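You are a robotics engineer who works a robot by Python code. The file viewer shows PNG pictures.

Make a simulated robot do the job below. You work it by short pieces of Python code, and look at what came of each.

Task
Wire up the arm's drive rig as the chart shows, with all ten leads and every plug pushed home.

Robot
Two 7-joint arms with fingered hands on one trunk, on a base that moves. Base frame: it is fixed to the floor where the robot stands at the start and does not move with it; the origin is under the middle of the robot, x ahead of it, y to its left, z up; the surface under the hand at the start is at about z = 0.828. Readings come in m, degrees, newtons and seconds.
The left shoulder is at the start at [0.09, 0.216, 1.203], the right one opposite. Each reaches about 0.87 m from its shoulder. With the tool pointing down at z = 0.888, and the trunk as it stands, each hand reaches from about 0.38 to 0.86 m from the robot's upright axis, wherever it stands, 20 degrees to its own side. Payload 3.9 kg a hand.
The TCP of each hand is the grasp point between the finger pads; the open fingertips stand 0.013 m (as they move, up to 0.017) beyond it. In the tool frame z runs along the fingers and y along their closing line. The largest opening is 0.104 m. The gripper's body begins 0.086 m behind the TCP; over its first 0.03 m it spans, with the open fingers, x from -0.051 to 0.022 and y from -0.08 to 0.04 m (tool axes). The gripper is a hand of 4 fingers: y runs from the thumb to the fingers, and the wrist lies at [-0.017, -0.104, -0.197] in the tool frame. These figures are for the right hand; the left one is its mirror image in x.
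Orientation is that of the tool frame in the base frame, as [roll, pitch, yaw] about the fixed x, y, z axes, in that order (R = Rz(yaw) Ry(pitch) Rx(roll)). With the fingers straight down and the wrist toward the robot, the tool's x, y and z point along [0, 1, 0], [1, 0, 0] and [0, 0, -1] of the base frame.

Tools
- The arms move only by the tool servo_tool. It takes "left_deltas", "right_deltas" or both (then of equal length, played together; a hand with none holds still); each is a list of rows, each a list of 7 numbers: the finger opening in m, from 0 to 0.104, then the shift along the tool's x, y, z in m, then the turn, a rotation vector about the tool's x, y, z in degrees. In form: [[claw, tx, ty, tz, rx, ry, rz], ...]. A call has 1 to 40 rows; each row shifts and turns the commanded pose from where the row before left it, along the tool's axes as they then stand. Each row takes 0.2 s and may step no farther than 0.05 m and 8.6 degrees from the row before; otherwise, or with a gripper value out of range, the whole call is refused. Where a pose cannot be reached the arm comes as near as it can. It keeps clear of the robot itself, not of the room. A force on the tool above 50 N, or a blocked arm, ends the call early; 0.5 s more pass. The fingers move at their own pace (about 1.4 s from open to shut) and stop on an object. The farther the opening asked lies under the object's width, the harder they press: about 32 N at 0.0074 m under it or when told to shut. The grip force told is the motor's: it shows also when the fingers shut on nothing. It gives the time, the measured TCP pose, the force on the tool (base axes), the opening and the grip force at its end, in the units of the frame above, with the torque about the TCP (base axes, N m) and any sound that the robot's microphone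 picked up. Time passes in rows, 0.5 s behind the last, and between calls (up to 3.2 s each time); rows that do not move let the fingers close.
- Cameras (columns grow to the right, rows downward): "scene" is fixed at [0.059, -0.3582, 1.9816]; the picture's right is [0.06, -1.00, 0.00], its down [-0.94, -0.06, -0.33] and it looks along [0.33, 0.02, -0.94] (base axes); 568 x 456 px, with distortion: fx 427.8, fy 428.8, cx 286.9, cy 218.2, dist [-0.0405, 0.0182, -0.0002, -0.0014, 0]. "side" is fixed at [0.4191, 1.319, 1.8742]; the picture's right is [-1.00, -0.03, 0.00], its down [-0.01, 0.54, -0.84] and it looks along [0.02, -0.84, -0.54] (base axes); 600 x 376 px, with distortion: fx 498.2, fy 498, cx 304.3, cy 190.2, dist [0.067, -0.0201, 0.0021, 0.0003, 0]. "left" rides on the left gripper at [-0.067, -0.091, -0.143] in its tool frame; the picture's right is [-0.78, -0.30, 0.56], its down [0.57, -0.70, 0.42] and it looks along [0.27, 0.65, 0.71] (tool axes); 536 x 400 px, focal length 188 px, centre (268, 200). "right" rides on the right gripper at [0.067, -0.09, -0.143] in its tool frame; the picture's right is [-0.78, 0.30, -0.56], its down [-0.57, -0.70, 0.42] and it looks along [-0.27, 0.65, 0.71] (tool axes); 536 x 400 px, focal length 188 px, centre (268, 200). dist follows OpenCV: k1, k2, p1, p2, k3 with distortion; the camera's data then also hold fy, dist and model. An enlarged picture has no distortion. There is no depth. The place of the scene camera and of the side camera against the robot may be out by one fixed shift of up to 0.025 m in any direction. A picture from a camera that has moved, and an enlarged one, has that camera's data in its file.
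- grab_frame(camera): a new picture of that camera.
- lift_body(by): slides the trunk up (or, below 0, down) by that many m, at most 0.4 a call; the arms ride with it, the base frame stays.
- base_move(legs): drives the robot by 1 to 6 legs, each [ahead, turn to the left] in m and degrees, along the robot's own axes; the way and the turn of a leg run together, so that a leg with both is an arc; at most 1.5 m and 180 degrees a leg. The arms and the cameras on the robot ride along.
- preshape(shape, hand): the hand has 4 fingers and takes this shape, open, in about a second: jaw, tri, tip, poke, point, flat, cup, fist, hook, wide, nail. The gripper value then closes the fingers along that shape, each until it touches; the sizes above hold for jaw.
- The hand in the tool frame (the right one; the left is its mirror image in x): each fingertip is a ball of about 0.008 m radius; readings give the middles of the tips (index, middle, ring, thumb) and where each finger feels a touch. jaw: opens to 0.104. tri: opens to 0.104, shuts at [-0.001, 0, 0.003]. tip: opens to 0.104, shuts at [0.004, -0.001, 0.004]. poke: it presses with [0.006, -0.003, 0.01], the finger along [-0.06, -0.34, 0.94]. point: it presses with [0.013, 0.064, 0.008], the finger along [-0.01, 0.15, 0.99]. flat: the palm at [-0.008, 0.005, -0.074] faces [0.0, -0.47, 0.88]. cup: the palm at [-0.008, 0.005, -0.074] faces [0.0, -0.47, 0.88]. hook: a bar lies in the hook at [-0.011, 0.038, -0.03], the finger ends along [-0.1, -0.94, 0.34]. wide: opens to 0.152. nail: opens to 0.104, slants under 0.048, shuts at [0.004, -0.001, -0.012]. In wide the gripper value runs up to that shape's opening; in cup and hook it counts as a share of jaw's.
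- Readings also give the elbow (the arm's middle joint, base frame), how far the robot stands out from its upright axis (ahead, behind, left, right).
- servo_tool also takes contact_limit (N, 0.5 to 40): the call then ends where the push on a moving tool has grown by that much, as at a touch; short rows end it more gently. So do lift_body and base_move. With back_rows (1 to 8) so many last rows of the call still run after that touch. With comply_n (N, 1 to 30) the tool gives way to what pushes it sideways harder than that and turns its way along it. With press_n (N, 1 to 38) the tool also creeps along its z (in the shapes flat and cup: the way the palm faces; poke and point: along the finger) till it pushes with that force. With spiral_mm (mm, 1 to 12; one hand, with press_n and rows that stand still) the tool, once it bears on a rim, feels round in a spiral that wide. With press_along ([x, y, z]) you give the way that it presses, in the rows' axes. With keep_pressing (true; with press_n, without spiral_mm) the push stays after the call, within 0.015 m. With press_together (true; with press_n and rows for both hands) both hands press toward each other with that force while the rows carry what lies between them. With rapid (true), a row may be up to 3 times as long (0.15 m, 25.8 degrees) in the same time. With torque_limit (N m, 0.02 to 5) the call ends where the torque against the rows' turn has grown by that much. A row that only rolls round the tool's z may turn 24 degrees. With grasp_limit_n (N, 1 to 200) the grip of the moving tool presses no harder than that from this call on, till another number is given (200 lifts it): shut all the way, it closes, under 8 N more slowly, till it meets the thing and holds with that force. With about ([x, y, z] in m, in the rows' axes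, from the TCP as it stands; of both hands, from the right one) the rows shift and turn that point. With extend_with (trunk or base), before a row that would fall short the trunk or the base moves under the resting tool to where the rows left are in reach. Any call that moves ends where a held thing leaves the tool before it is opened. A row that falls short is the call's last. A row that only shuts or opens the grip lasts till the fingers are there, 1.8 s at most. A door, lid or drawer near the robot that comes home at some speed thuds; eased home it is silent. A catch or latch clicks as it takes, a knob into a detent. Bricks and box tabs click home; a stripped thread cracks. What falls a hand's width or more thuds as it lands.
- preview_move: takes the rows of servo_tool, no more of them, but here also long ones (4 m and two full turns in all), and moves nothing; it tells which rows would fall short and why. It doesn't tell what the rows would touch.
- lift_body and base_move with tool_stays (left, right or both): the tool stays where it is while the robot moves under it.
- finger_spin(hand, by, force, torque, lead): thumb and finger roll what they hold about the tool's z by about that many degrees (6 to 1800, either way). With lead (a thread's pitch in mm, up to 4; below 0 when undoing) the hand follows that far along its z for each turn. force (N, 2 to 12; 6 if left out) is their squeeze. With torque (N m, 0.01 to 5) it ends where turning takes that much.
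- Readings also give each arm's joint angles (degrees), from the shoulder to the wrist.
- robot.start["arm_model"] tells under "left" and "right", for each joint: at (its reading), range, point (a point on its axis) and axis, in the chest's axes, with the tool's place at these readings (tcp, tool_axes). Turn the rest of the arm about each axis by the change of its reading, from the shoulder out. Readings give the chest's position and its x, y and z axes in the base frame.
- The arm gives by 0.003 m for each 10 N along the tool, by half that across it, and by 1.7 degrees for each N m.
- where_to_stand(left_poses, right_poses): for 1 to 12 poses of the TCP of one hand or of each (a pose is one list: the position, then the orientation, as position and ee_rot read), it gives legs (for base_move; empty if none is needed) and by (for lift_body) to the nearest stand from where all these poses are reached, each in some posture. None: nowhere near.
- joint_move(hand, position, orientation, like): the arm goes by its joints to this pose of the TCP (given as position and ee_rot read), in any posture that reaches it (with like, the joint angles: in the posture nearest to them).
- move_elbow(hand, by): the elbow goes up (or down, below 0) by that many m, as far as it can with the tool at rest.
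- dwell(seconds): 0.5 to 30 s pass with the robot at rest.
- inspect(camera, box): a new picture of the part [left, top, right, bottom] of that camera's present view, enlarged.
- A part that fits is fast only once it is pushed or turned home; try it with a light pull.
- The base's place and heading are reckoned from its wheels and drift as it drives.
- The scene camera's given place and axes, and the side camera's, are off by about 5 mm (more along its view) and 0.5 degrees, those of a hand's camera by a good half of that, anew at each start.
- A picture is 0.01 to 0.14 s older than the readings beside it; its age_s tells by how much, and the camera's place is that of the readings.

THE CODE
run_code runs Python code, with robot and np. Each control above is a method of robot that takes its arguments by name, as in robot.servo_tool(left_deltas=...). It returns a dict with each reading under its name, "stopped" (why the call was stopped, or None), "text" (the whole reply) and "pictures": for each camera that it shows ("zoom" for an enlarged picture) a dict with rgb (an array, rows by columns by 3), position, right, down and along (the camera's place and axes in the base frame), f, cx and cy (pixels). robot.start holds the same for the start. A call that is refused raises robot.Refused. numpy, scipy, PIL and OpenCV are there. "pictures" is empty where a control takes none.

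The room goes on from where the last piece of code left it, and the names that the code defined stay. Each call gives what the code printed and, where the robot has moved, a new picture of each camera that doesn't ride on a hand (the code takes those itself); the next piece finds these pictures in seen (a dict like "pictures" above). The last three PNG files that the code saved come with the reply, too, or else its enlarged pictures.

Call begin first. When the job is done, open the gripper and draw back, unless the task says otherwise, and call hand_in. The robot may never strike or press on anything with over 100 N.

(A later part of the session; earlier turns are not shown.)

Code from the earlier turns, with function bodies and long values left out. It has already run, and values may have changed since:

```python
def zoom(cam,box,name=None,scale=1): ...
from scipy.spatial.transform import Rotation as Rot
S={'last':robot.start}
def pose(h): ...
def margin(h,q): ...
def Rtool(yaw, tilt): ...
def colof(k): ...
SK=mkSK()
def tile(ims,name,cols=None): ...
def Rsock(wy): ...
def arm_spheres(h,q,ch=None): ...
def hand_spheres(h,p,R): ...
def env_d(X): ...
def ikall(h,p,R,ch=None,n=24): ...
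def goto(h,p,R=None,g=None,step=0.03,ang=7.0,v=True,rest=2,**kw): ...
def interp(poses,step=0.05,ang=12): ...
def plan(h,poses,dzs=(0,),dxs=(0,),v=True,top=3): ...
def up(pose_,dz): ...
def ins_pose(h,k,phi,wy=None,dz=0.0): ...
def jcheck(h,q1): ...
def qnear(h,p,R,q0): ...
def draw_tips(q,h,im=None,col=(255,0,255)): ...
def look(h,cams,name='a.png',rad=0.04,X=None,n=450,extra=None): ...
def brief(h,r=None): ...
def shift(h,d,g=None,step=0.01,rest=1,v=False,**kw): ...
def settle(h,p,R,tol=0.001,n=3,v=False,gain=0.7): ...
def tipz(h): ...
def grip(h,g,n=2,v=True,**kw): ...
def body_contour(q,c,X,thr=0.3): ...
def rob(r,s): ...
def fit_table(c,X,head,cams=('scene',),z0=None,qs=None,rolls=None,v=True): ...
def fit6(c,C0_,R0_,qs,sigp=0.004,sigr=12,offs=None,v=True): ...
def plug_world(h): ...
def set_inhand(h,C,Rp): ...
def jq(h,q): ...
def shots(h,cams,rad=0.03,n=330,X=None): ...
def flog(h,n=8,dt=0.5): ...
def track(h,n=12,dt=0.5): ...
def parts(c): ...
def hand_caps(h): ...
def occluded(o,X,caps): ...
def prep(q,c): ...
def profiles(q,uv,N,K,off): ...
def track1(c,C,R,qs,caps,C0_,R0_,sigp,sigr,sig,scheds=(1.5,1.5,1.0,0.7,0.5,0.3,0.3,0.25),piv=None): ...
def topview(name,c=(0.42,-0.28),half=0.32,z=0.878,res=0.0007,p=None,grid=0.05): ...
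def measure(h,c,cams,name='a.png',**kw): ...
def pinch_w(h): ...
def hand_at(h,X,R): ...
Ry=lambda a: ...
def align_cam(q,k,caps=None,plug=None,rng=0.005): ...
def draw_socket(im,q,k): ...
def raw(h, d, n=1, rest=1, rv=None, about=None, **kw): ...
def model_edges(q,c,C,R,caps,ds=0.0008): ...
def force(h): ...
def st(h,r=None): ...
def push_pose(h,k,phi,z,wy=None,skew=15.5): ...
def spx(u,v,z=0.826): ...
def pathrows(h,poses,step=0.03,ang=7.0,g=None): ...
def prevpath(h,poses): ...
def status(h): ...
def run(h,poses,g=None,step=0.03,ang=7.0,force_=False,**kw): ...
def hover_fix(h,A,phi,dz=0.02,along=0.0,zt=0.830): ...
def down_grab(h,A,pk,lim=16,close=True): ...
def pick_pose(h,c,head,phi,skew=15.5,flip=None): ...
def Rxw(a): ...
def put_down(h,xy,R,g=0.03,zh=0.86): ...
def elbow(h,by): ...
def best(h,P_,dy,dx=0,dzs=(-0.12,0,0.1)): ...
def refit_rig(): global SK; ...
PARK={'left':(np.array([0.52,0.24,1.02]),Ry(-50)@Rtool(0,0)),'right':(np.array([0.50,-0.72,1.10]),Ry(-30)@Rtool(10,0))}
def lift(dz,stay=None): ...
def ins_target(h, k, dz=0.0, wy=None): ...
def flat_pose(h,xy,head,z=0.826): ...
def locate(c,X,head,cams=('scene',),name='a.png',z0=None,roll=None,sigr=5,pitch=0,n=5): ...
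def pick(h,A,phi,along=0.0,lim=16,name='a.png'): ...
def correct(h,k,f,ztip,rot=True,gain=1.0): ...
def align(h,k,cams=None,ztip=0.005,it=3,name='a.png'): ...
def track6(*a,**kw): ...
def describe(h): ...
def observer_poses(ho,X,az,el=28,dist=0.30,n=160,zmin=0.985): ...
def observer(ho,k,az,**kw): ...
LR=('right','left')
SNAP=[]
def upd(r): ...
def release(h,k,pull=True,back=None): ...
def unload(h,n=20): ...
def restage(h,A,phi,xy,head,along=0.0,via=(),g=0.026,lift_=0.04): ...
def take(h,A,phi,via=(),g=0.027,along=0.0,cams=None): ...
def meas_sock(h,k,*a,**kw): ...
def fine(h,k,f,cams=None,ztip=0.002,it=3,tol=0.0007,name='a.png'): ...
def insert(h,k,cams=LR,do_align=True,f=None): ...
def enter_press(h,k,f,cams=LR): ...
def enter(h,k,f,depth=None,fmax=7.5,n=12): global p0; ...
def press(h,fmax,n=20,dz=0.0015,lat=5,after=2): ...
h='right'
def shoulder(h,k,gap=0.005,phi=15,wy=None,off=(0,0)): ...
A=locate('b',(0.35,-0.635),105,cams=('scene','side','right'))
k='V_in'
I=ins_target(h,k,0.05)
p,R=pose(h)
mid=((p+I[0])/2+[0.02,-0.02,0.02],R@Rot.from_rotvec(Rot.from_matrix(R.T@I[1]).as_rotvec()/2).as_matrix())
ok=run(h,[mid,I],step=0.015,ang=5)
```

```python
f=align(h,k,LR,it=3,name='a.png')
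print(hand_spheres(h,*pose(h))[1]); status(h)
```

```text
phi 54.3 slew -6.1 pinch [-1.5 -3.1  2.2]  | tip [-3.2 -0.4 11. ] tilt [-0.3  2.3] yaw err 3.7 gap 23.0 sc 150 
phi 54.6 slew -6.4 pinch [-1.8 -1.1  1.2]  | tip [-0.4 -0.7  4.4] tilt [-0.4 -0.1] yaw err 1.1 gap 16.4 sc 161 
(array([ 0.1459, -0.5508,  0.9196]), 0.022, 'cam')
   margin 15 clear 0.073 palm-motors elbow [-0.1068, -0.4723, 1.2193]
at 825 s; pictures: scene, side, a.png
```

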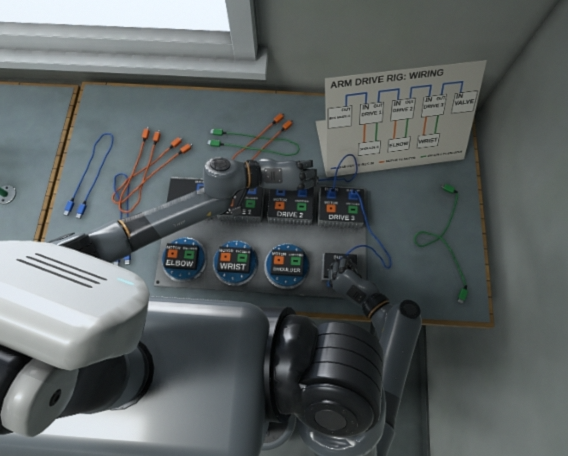

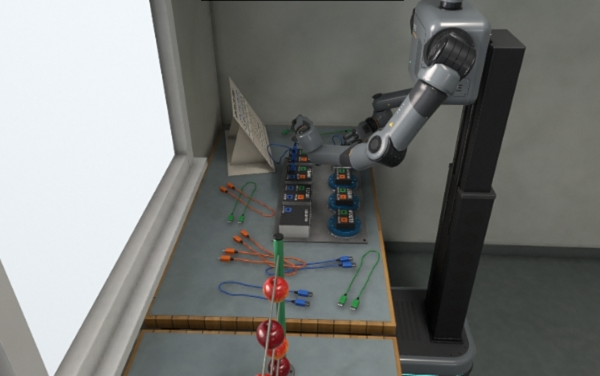

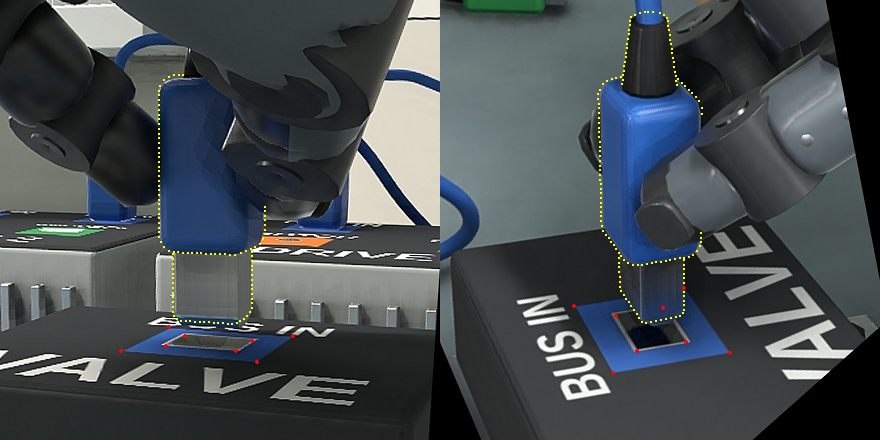

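```python
f,sn=insert(h,k,LR,do_align=False,f=f); print(sn)
```

```text
phi 54.3 slew -6.1 pinch [-2.5 -2.3  2.1]  | tip [ 0.6 -0.1  2.6] tilt [-0.1  0.3] yaw err 0.5 gap 14.6 sc 161 
enter -0.5:-0.2(0,0)t-2 -1.9:-0.3(0,0)t-2 -3.4:1.5(-0,0)t-4 -4.6:1.7(0,-0)t-3 -6.2:2.9(-1,1)t-4 -5.9:4.4(0,1)t-4 -8.7:3.3(0,2)t-4
phi 56.0 slew -9.8 pinch [ 0.1 -1.5  1.7]  | tip [-0.6 -0.6 -5.7] tilt [-2.  -3.7] yaw err 3.9 gap 6.2 sc 96 
   SOUND 838.3 ['heard: snap']
press 0.2:4(-1,2) -0.3:6(-0,2) -1.1:8(-1,1) -1.3:12(-1,1) -4.4:14(-1,1) -6.9:12(-1,0) -5.8:12(-0,0) -6.2:15(-1,1)
phi 54.7 slew -9.2 pinch [ 0.8 -2.   1.8]  | tip [ -0.5  -1.1 -11.7] tilt [-0.2 -3.3] yaw err 2.5 gap 0.3 sc 79 
True
at 840 s; pictures: scene, side, a.png, b.png
```

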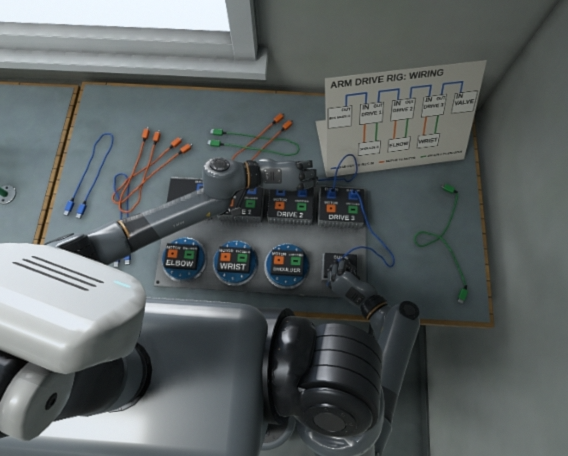

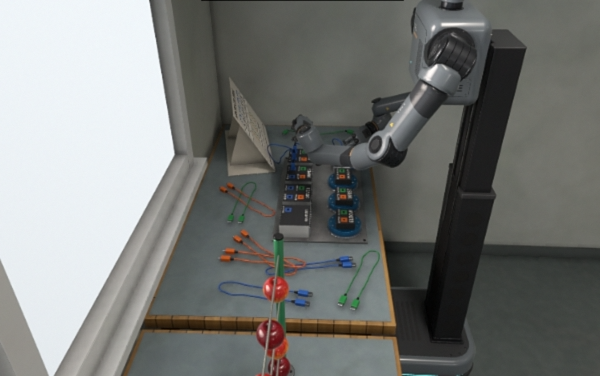

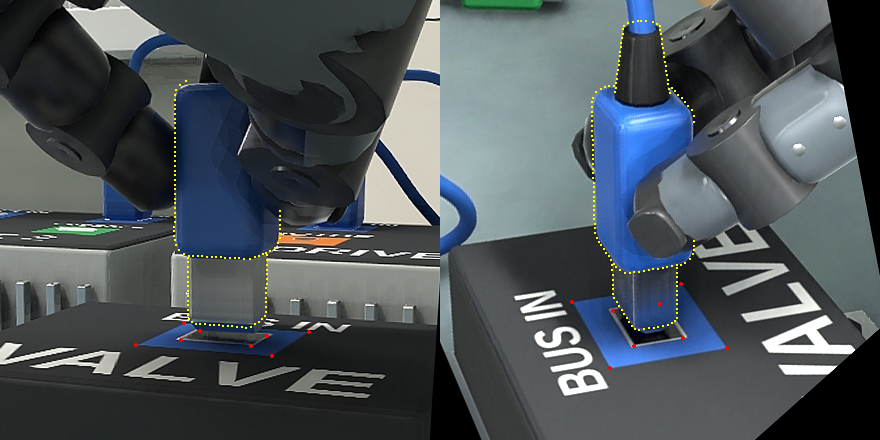

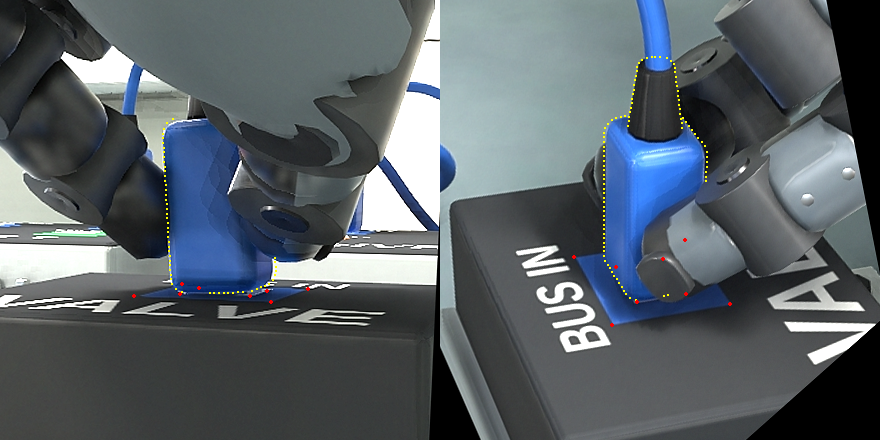

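```python
release(h,k,back=np.array([0.0,-0.03,0.08]))
tile(shots(h,['right','left'],rad=0.05,n=400,X=SK[k]+[0,0,0.02]),'a.png')
run('right',[(np.array([0.36,-0.60,1.10]),Rtool(40,-20)),PARK['right']])
run('left',[(np.array([0.52,-0.1,1.12]),PARK['left'][1]),up(PARK['left'],0.1)])
lift(-0.15,'right')
topview('b.png',c=(0.62,-0.25),half=0.25,res=0.0005,z=0.825)
p=zoom('scene',(205,105,305,185),'c.png')
```

```text
pull 0.5:-0.9 -0.3:-3.2
done: ['D2_out', 'D3_in', 'D3_out', 'V_in']
preview: every row is in reach
r p=[0.501, -0.7201, 1.0994] F=[0.39, -0.51, 0.21] w=0.0279 gf=0.1 q=[-20, 43, 17, 103, 77, -30, -38]    err mm [ 1.  -0.1 -0.6] deg 0.3
   margin 40 clear 0.149 fore-rwall elbow [-0.0089, -0.623, 1.2555]
preview: every row is in reach
l p=[0.5194, 0.2389, 1.122] F=[-0.35, 0.27, 0.05] w=0.0192 gf=0.1 q=[-11, 89, -33, 115, 112, 46, -33]    err mm [-0.6 -1.1  2. ] deg 0.2
   margin 28 clear 0.185 palm-pole elbow [0.0701, 0.3173, 1.4286]
chest z 1.3011 L [0.5194, 0.2381, 0.9706] R [0.4997, -0.7199, 1.0993] None
at 871 s; pictures: scene, side, a.png, b.png, c.png
```

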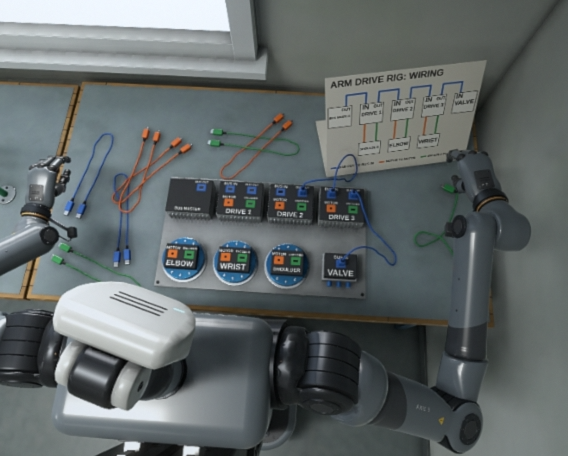

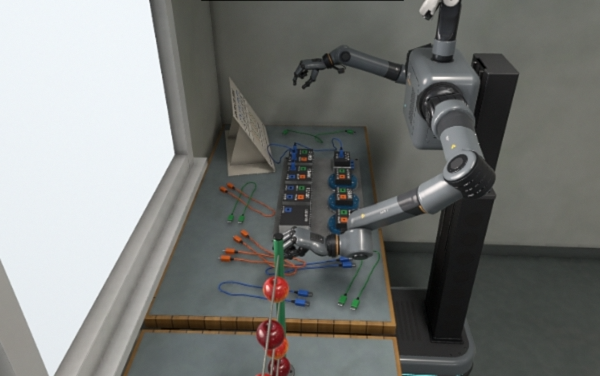

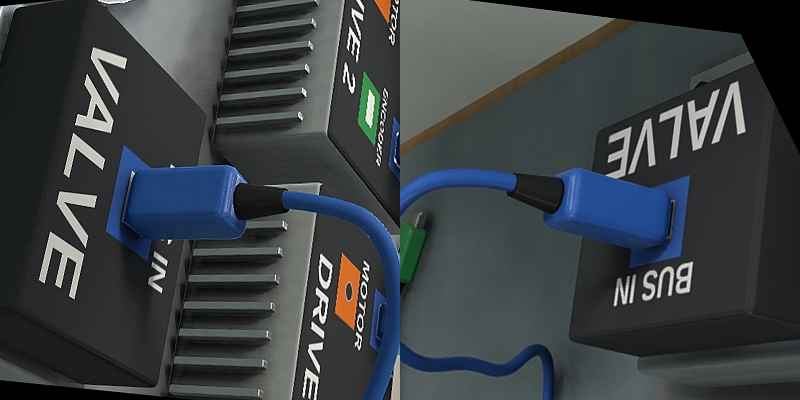

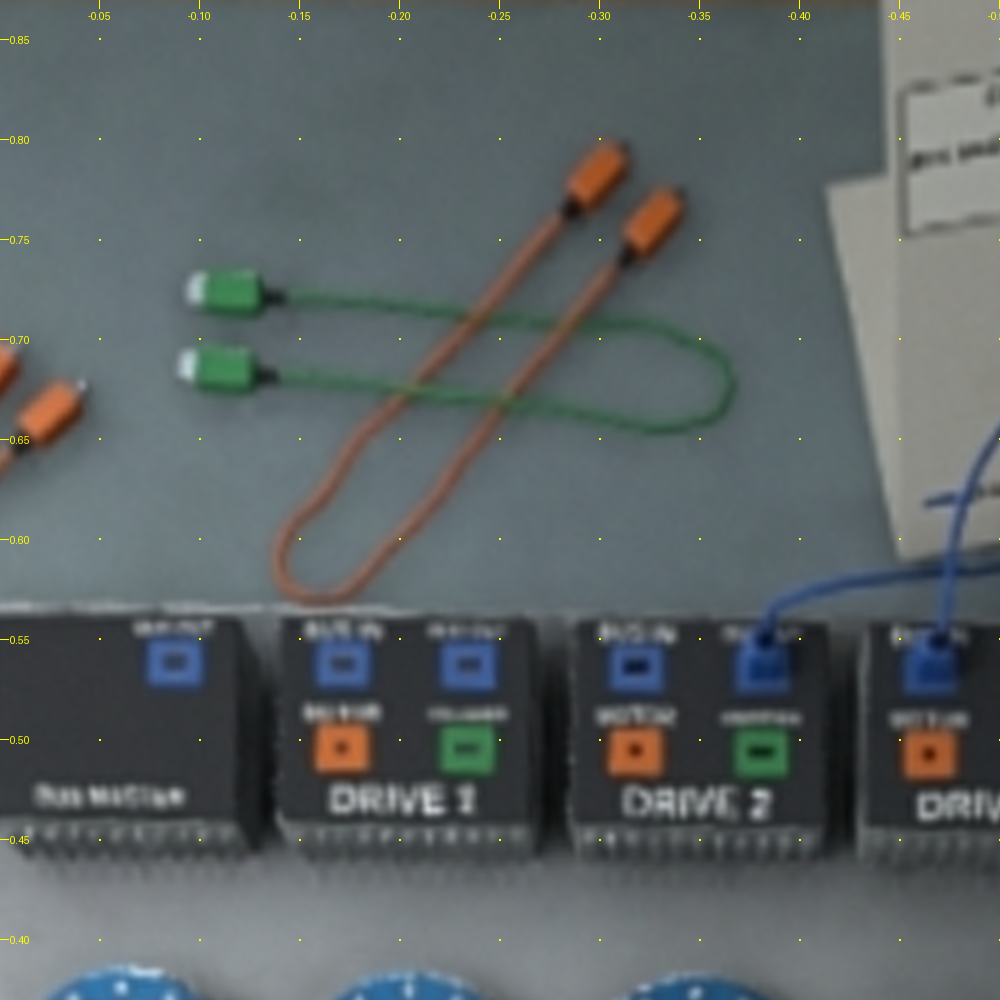

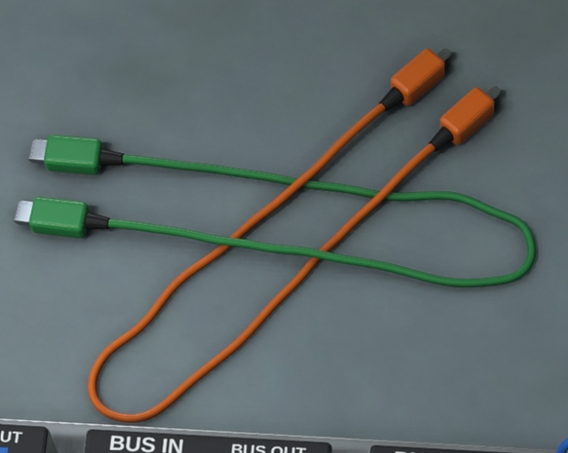

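```python
elbow('left',-0.2)
run('left',[PARK['left']])
h='right'
A=locate('g',(0.685,-0.112),86,cams=('scene','side'))
pk=pick_pose(h,[*A['c'][:2],0.830],A['head'],48)
via=[(np.array([0.48,-0.45,1.10]),Rtool(5,-10)),(np.array([0.62,-0.18,1.02]),pk[1])]
prevpath(h,via+[up(pk,0.08),pk]); plan(h,[pose(h)]+via+[up(pk,0.08),pk],top=4)
print(Rtool(5,-10),pk[1])
```

```text
elbow [-0.0357, 0.236, 1.1234] [-28, 46, 8, 114, 113, 4, -66] None
preview: every row is in reach
l p=[0.5194, 0.2393, 1.0199] F=[-0.08, 0.12, 0.33] w=0.0192 gf=0.1 q=[-33, 60, 10, 119, 126, 12, -65]    err mm [-0.6 -0.7 -0.1] deg 0.2
   margin 24 clear 0.183 palm-pole elbow [-0.0278, 0.2752, 1.185]
  roll 0 score 138;  roll 90 score 106; -> g [ 0.6836 -0.1145  0.8247] head 85.2 pitch 1.0 bank -0.0 roll 0 ['scene', 'side'] off [ 0.1 -0.  -0.   0.1]
preview: every row is in reach
  dz 0 dx 0 margin 9 q0 [ 11  14  49 116  49 -83 -40] q1 [ 39  -3 -36  43  12 -29  78] clear 0.038 palm-table body 0.036
  dz 0 dx 0 margin 6 q0 [-16  42  33 117  68 -52 -23] q1 [ 41   2 -47  45  16 -28  87] clear 0.038 palm-table body 0.076
  dz 0 dx 0 margin -1 q0 [   5   21   54   98 -117   75  124] q1 [  39  -20   44   44 -161   31  169] clear 0.138 upper-motors body 0.114
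  dz 0 dx 0 margin -1 q0 [-31  66  25  95 -64  28 125] q1 [-63 144  52 102   1 -41 169] clear 0.148 fore-rwall body 0.273
[[-0.0858  0.9962 -0.0151]
 [ 0.9811  0.0872  0.173 ]
 [ 0.1736  0.     -0.9848]] [[ 0.3263  0.9422  0.0763]
 [ 0.6875 -0.2919  0.6649]
 [ 0.6488 -0.1645 -0.743 ]]
at 874 s; pictures: scene, side, a.png
```

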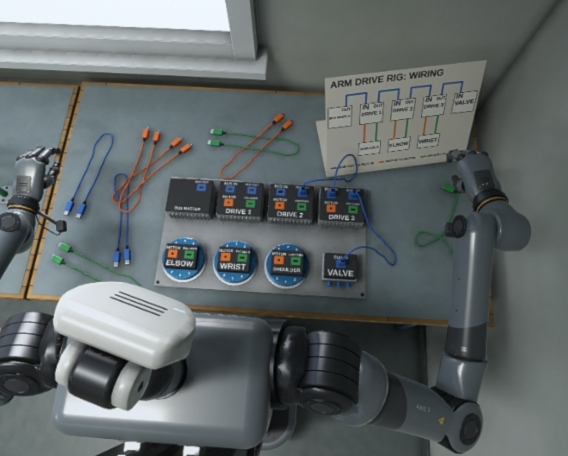

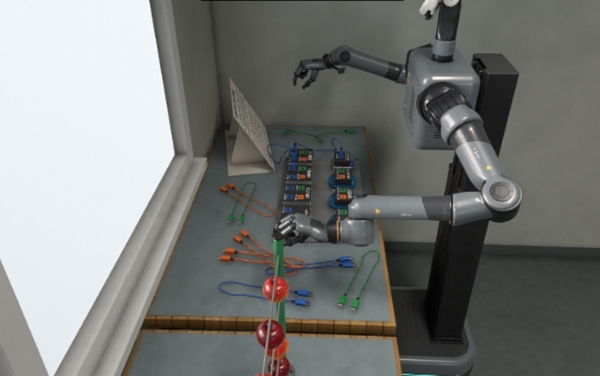

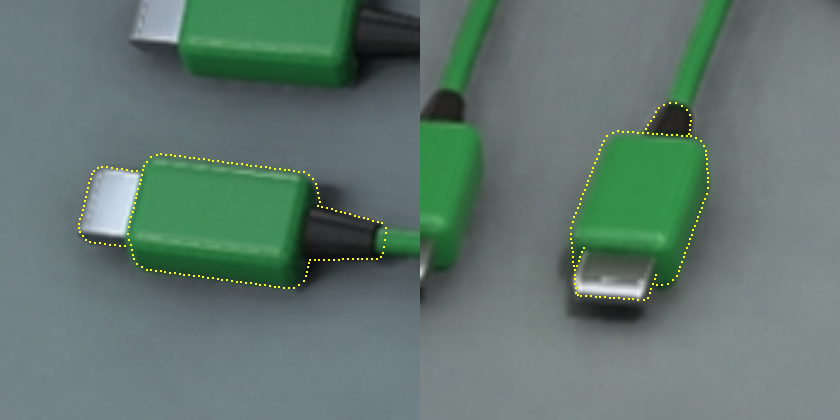

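```python
via=[(np.array([0.55,-0.45,1.13]),Rtool(5,-20)),(np.array([0.65,-0.18,1.03]),pk[1])]
ok=run(h,via+[up(pk,0.08)],g=0.027)
q,e=qnear(h,*pk,S['last']['right_joint angles']); sp=arm_spheres(h,q); print(np.round(q),margin(h,q),sorted([(round(env_d(X)[0]-r,3),n,env_d(X)[1]) for X,r,n in sp])[:6])
```

```text
preview: every row is in reach
r p=[0.6826, -0.1196, 0.9122] F=[0.54, -0.38, -0.12] w=0.0271 gf=0.0 q=[40, 10, -48, 64, 18, -42, 90]    err mm [0.1 0.2 2.1] deg 0.2
   margin 33 clear 0.079 palm-sill elbow [0.274, -0.4243, 1.0964]
[ 42.   4. -53.  45.  18. -27.  92.] 26.747134582144916 [(np.float64(0.038), 'palm', 'table'), (np.float64(0.052), 'wrist', 'drives'), (np.float64(0.054), 'palm', 'table'), (np.float64(0.061), 'fore', 'drives'), (np.float64(0.084), 'fore', 'drives'), (np.float64(0.111), 'fore', 'drives')]
at 882 s; pictures: scene, side
```

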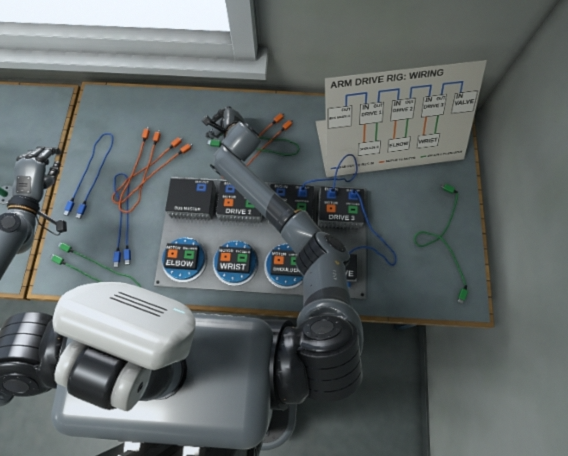

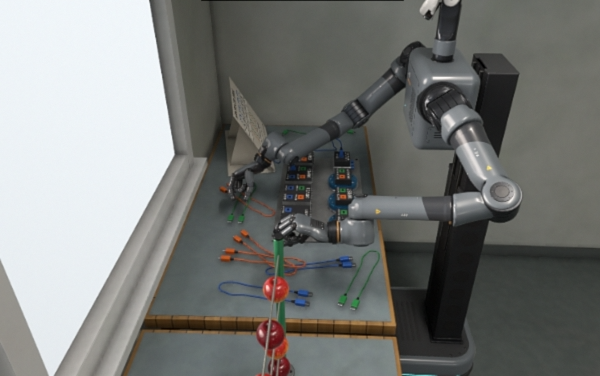

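```python
ok=take(h,A,48,g=0.026); print(ok)
k='D2_enc'
if ok:
    I=ins_target(h,k); print(I[0],hand_spheres(h,*I)[1])
```

```text
preview: every row is in reach
preview: every row is in reach
r p=[0.6834, -0.12, 0.9093] F=[0.22, 0.33, 0.04] w=0.0266 gf=0.0 q=[40, 9, -48, 64, 18, -41, 90]    err mm [ 0.9 -0.2 -0.8] deg 0.3
   margin 33 clear 0.078 palm-sill elbow [0.2764, -0.4227, 1.0972]
hand camera sees plug shifted by [1.4 2.4 0. ] score 57
settled err mm [-0.  -1.8 -0.1]
   margin 28 clear 0.058 palm-table elbow [0.2732, -0.3974, 1.093]
r p=[0.6842, -0.1163, 0.8316] F=[-0.8, -0.1, 2.2] w=0.0234 gf=0.0 q=[41, 2, -50, 44, 15, -27, 91] STOP stopped in row 11 (right hand): the force on the tool changed by as much as was asked; the  [' [[0.0064, 0.0327, -0.0032], -, -, -]'] err mm [0.7 1.9 7.5] deg 0.6
tips [0.8301 0.8332] xy err [0.7 1.9 1.5]
r p=[0.6843, -0.1161, 0.8314] F=[-0.78, -0.34, 1.95] w=0.0243 gf=0.1 q=[41, 2, -50, 44, 15, -26, 91]   [' [[0.0061, 0.0334, -0.0035], -, -, -]']
r p=[0.6836, -0.1168, 0.8316] F=[-0.42, 0.3, 2.27] w=0.0077 gf=15.9 q=[42, 2, -50, 44, 15, -26, 90]   [' [[0.006, 0.0075, 0.0052], -, -, [-0.0006, -0.0105, 0.0048]]']
[[0.008, 0.0123, 0.005], [-0.0112, -0.0034, -0.0511], [-0.03, -0.0069, -0.059], [-0.0006, -0.0146, 0.0027]]
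r p=[0.684, -0.1173, 0.8603] F=[0.3, -0.7, 0.1] w=0.0083 gf=6.7 q=[40, 5, -49, 52, 15, -33, 90]   [' [[0.0055, 0.0087, 0.0036], -, -, [0.0005, -0.0084, 0.0027]]'] err mm [ 0.4 -0.5 -1.3] deg 0.2
[0.008, 0.0123, 0.005] [-0.0024, -0.0154, 0.0031]
phi 48.6 slew -5.7 pinch [2.6 0.6 7.1] | axis [-0.008  1.     0.009] width [-1.    -0.008 -0.029] tip [ 0.6855 -0.0917  0.9148]
True
[ 0.4652 -0.3825  0.8957] (array([ 0.2978, -0.4505,  0.9158]), 0.022, 'cam')
at 898 s; pictures: scene, side, a.png
```

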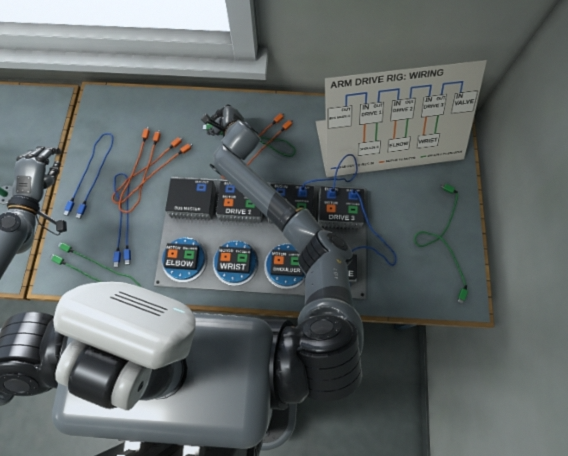

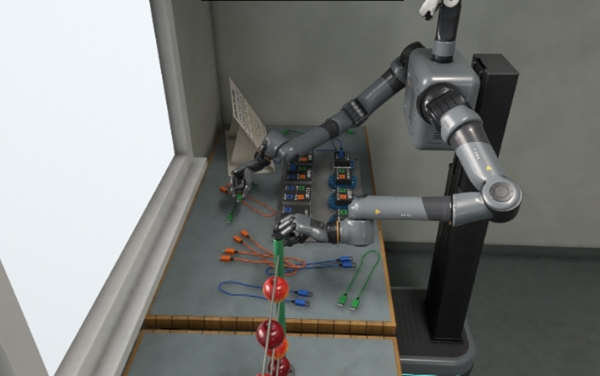

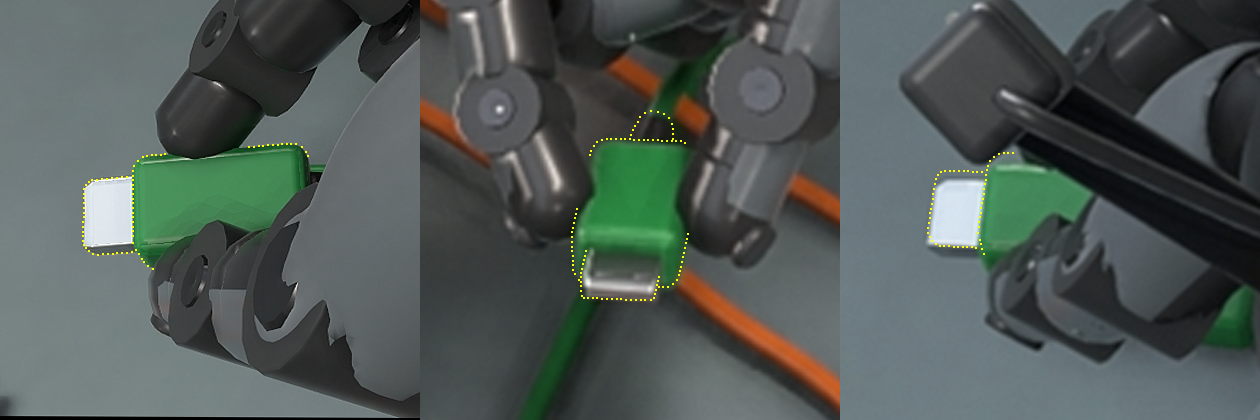

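```python
def slerp(R0,R1,t): return R0@Rot.from_rotvec(Rot.from_matrix(R0.T@R1).as_rotvec()*t).as_matrix()
def carry(h,k,pts,dz=0.05,tfull=1,step=0.015):
    I=ins_target(h,k,dz); p,R=pose(h); n=len(pts)
    P_=[(np.array(x,float),slerp(R,I[1],min(1,(i+1)/tfull))) for i,x in enumerate(pts)]+[I]
    if not prevpath(h,P_+[ins_target(h,k,0)]): return False
    return run(h,P_,step=step,ang=5)
ok=carry(h,k,[(0.68,-0.16,1.02),(0.63,-0.28,1.06),(0.53,-0.40,1.05)],tfull=2)
topview('b.png',c=(0.58,-0.30),half=0.28,res=0.0006,z=0.84)
```

```text
preview: every row is in reach
preview: every row is in reach
r p=[0.4658, -0.3813, 0.9442] F=[-0.44, 0.07, -0.27] w=0.0077 gf=11.2 q=[-15, 59, -31, 117, -30, 3, 21]   [' [[0.0055, 0.0076, 0.0044], -, -, [-0.0005, -0.0091, 0.0032]]'] err mm [ 0.6  1.2 -1.5] deg 0.3
   margin 27 clear 0.064 cam-motors elbow [0.0185, -0.6591, 1.1446]
at 909 s; pictures: scene, side, b.png
```

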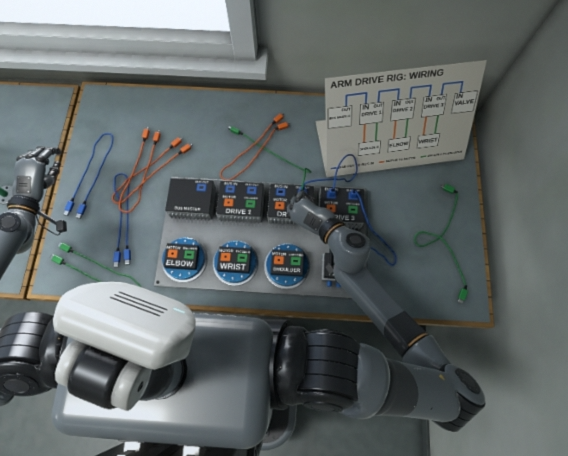

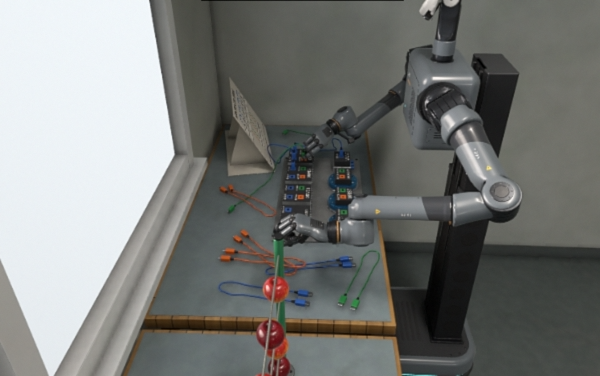

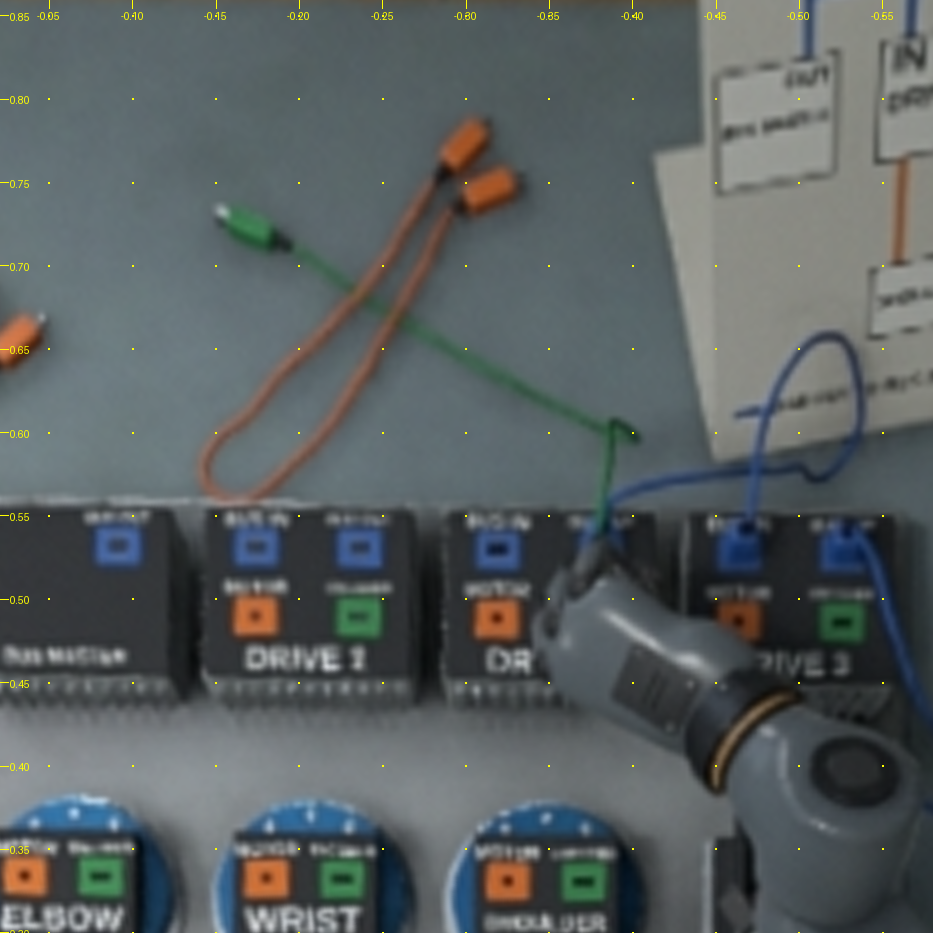

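```python
print(observer('left',k,95))
f=measure(h,'g',LR,None,n=10,jr=6,sigr=10)
print(hand_spheres(h,*ins_target(h,k))[1])
f=align(h,k,LR,it=3,name='a.png'); status(h)
```

```text
preview: every row is in reach
l p=[0.5909, -0.2314, 1.0228] F=[0.4, -0.41, -0.19] w=0.0192 gf=0.1 q=[44, 53, -60, 106, 129, 0, -86]    err mm [ 2.5 -0.1 -2.1] deg 0.2
   margin 34 clear 0.131 cam-drives elbow [0.2669, 0.2134, 1.1903]
True
phi 53.5 slew -5.2 pinch [ 2.5 -1.   5.7] | axis [-0.084  0.006 -0.996] width [ 0.154 -0.988 -0.019] tip [ 0.4699 -0.3799  0.9173]
(array([ 0.2885, -0.4196,  0.9023]), 0.022, 'cam')
phi 53.0 slew -4.3 pinch [ 1.1 -2.   5.6]  | tip [ 0.1  1.4 12.4] tilt [1.  0.9] yaw err -1.7 gap 21.3 sc 124 
phi 53.6 slew -4.4 pinch [ 1.4 -1.9  4.5]  | tip [-1.   0.2  5.4] tilt [-0.7 -0. ] yaw err -2.0 gap 14.4 sc 124 
phi 53.5 slew -4.7 pinch [ 1.4 -1.5  3.2]  | tip [ 0.8 -0.3  4.2] tilt [-0.2 -0.2] yaw err -0.5 gap 13.2 sc 121 
   margin 32 clear 0.018 cam-motors elbow [-0.0189, -0.6028, 1.0858]
at 920 s; pictures: scene, side, a.png
```

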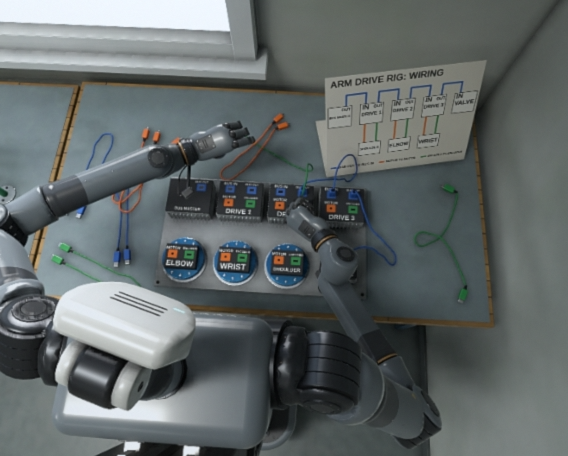

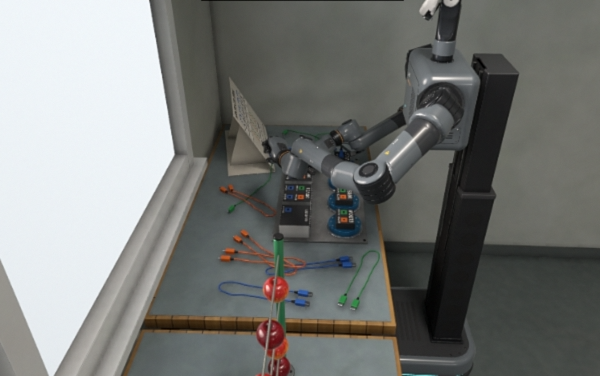

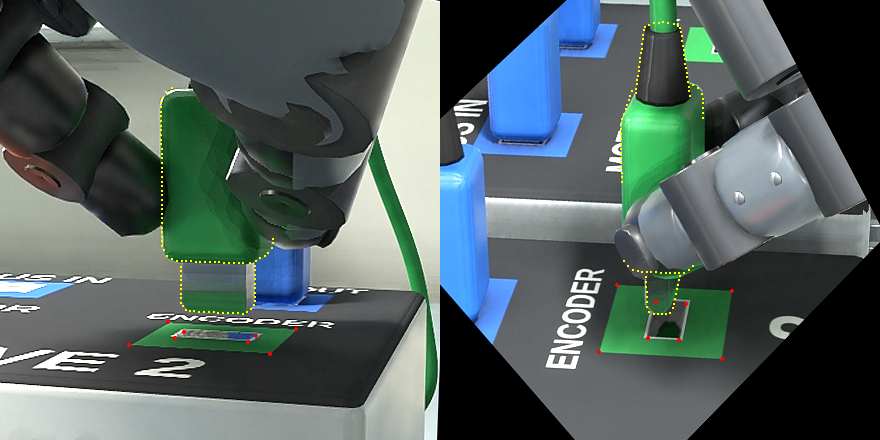

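```python
f,sn=insert(h,k,LR,do_align=False,f=f); print(sn); status(h)
```

```text
phi 53.0 slew -7.4 pinch [ 1.8 -0.5  5.7]  | tip [ 0.3 -1.4  2.9] tilt [-0.2 -3. ] yaw err 0.3 gap 11.9 sc 128 
phi 53.3 slew -5.8 pinch [ 3.  -0.1  4.8]  | tip [0.2 0.3 1.2] tilt [-0.2 -1.4] yaw err -0.3 gap 10.2 sc 127 
enter -0.9:0.6(0,0)t-3 -3.5:2.0(-0,1)t-4 -3.4:3.1(-0,0)t-4 -3.4:3.1(-1,1)t-4 -4.5:5.1(-1,1)t-4 -4.9:6.7(-2,-1)t-4 -5.7:8.2(-1,-0)t-4
phi 47.4 slew -10.4 pinch [4.4 0.1 5.3]  | tip [ 0.1 -0.5 -2.9] tilt [ 5.1 -6.9] yaw err -1.6 gap 5.9 sc 93 
not in
False
   margin 34 clear 0.008 cam-motors elbow [-0.0258, -0.5906, 1.08]
at 929 s; pictures: scene, side, a.png, b.png
```

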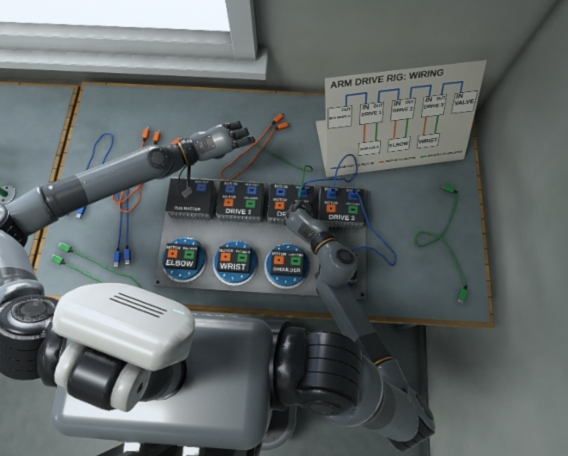

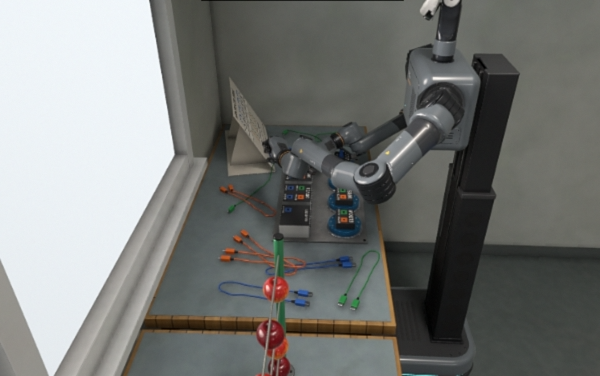

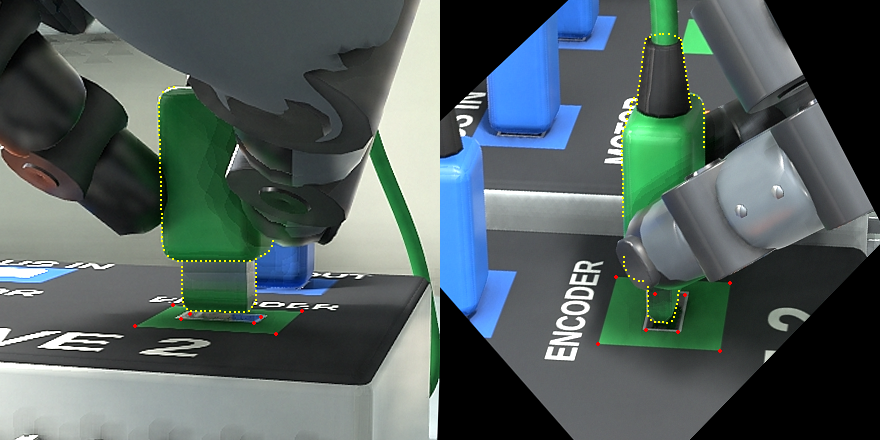

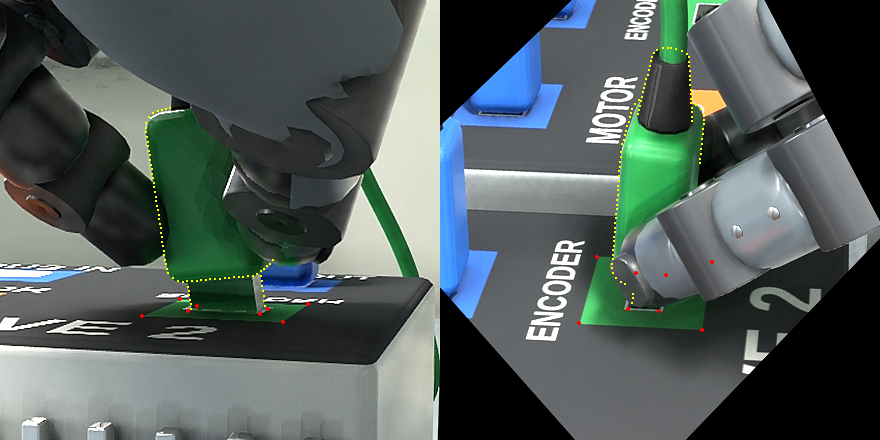

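```python
def press_v(h,k,f,fmax=17,n=8,cams=LR,gain=0.8,dz=0.002):
    n0=len(SNAP); c=colof(k)
    for i in range(n):
        a=f['R'][:,0]; hz=max(0.010,pinch_w(h)[2]-f['tip'][2]); d=np.clip(a[:2]*hz*gain,-0.002,0.002); F=force(h); tl=np.degrees(np.linalg.norm(a[:2]))
        if tl>14 or f['tip'][2]-SK[k][2]>-0.001: print('abort'); break
        if F[2]>fmax and tl<3: break
        z=0 if (F[2]>fmax or tl>7) else -dz
        r=raw(h,[d[0],d[1],z],2,2); F=force(h); print('  d',np.round(np.r_[d,z]*1000,1),'F',np.round(F,1),end=' ')
        if len(SNAP)>n0:
            raw(h,[0,0,-0.001],1,2); set_inhand(h,SK[k]+[0,0,0.015],Rsock(90*np.sign(f['R'][1,1]))); f=meas_sock(h,k,cams,'b.png',jr=3,jp=0.002,n=10,sigp=0.004); return f,True
        set_inhand(h,f['c']+[0,0,-0.0003],f['R']); f=meas_sock(h,k,cams,'b.png',jr=3,jp=0.001)
        if r['stopped']: break
    return f,len(SNAP)>n0
print(Rsock(90))
f,sn=press_v(h,k,f,n=4); print(sn)
```

```text
[[ 0.      0.0112  0.9999]
 [ 0.      0.9999 -0.0112]
 [-1.      0.      0.    ]]
  d [ 1.4 -1.9  0. ] F [-2.   2.   8.9] phi 49.3 slew -9.5 pinch [5.  0.6 5.6]  | tip [ 0.  -0.6 -3.1] tilt [ 3.5 -5.5] yaw err -0.7 gap 5.8 sc 95 
  d [ 0.9 -1.4 -2. ] F [-2.5  2.6 11.5] phi 49.9 slew -9.6 pinch [4.1 0.4 5.3]  | tip [-0.  -0.5 -3.4] tilt [ 3.2 -5.3] yaw err -0.4 gap 5.5 sc 96 
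  d [ 0.9 -1.5 -2. ] F [-3.7  3.6 12.4] phi 52.0 slew -8.3 pinch [5.5 0.6 4.7]  | tip [-0.3 -0.6 -4.1] tilt [ 1.2 -3.8] yaw err -0.2 gap 4.8 sc 95 
  d [ 0.3 -1.1 -2. ] F [-3.1  3.7 15.2] phi 52.2 slew -6.1 pinch [3.8 1.4 3.9]  | tip [-0.3 -0.5 -4.5] tilt [ 1.4 -1.4] yaw err 0.5 gap 4.5 sc 89 
False
at 933 s; pictures: scene, side, b.png
```

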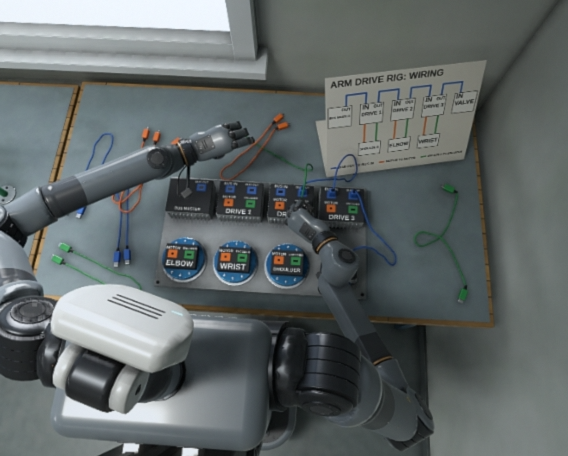

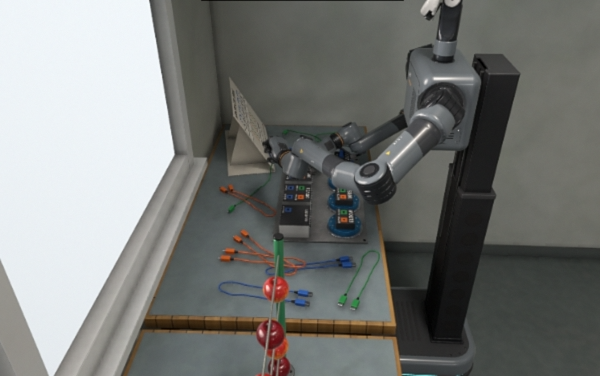

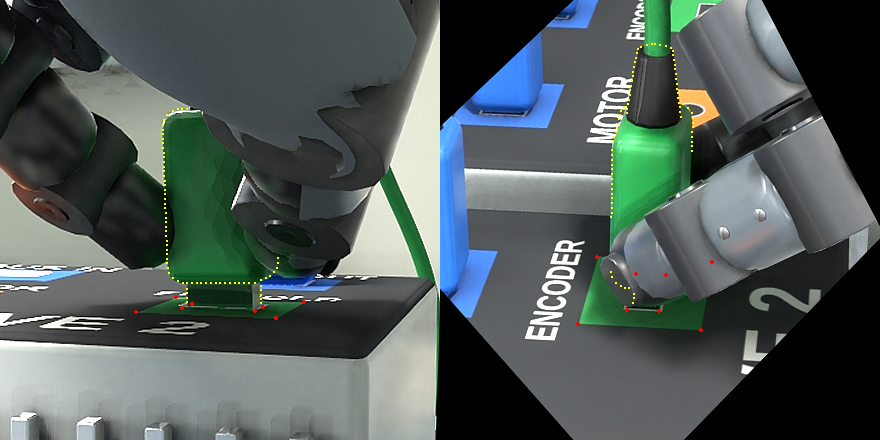

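```python
f,sn=press_v(h,k,f,n=2,fmax=19); print(sn); status(h)
```

```text
SOUND 933.4 ['heard: snap']
  d [ 0.4 -0.4 -2. ] F [-3.   4.3 13.2] phi 53.8 slew -4.7 pinch [3.5 0.4 4.4]  | tip [-0.  -0.6 -9.4] tilt [0.1 0.1] yaw err -1.1 gap -0.4 sc 74 
True
   margin 36 clear -0.000 cam-motors elbow [-0.0265, -0.5883, 1.0794]
at 934 s; pictures: scene, side, b.png
```

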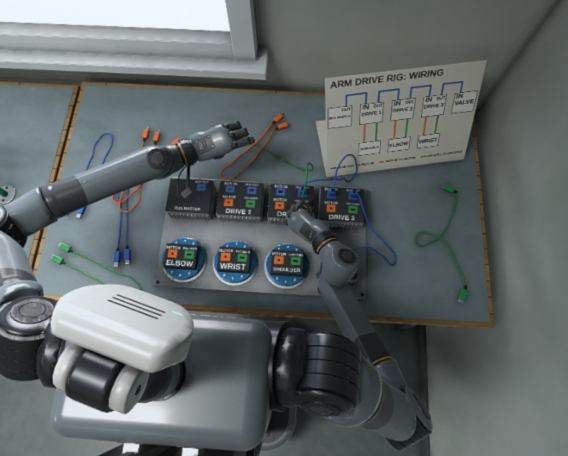

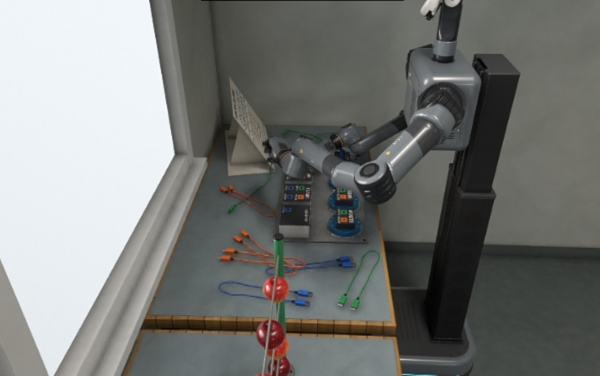

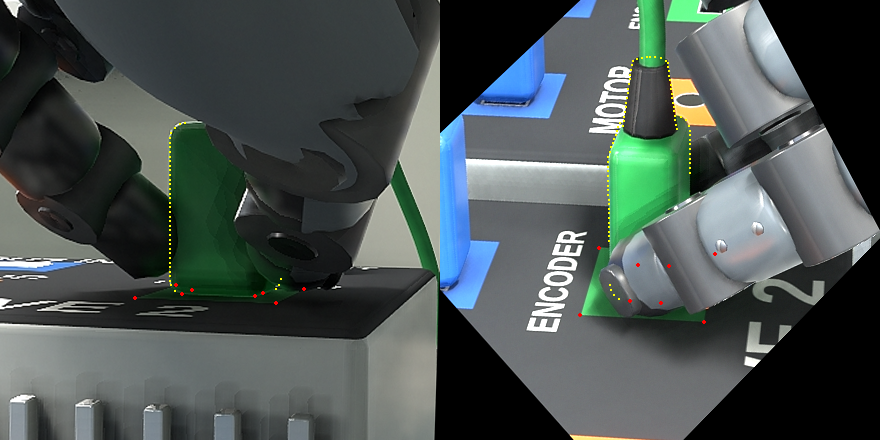

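```python
release(h,k,back=np.array([-0.01,-0.01,0.09]))
tile(shots(h,['right','left'],rad=0.05,n=400,X=SK[k]+[0,0,0.02]),'a.png')
run('right',[(np.array([0.45,-0.58,1.10]),Rtool(30,-10)@Rot.from_euler('x',20,degrees=True).as_matrix()),PARK['right']])
run('left',[(np.array([0.55,0.0,1.06]),pose('left')[1])])
topview('b.png',c=(0.62,-0.25),half=0.25,res=0.0005,z=0.825)
p=zoom('scene',(215,105,335,205),'c.png')
```

```text
pull 0.2:-0.4 0.5:-1.8 0.8:-3.0
done: ['D2_out', 'D3_in', 'D3_out', 'V_in', 'D2_enc']
preview: every row is in reach
r p=[0.5016, -0.7208, 1.1003] F=[0.35, -0.08, -0.14] w=0.0289 gf=0.0 q=[-44, 77, 30, 115, 84, -15, -9]    err mm [ 1.6 -0.8  0.3] deg 0.2
   margin 22 clear 0.149 fore-rwall elbow [-0.023, -0.6967, 1.2741]
preview: every row is in reach
l p=[0.547, -0.0005, 1.0599] F=[-0.18, -0.04, 0.13] w=0.0192 gf=0.1 q=[2, 65, -8, 110, 139, -37, -97]    err mm [-3.  -0.5 -0.1] deg 0.2
   margin 24 clear 0.199 cam-drives elbow [0.1101, 0.2852, 1.1757]
at 958 s; pictures: scene, side, a.png, b.png, c.png
```

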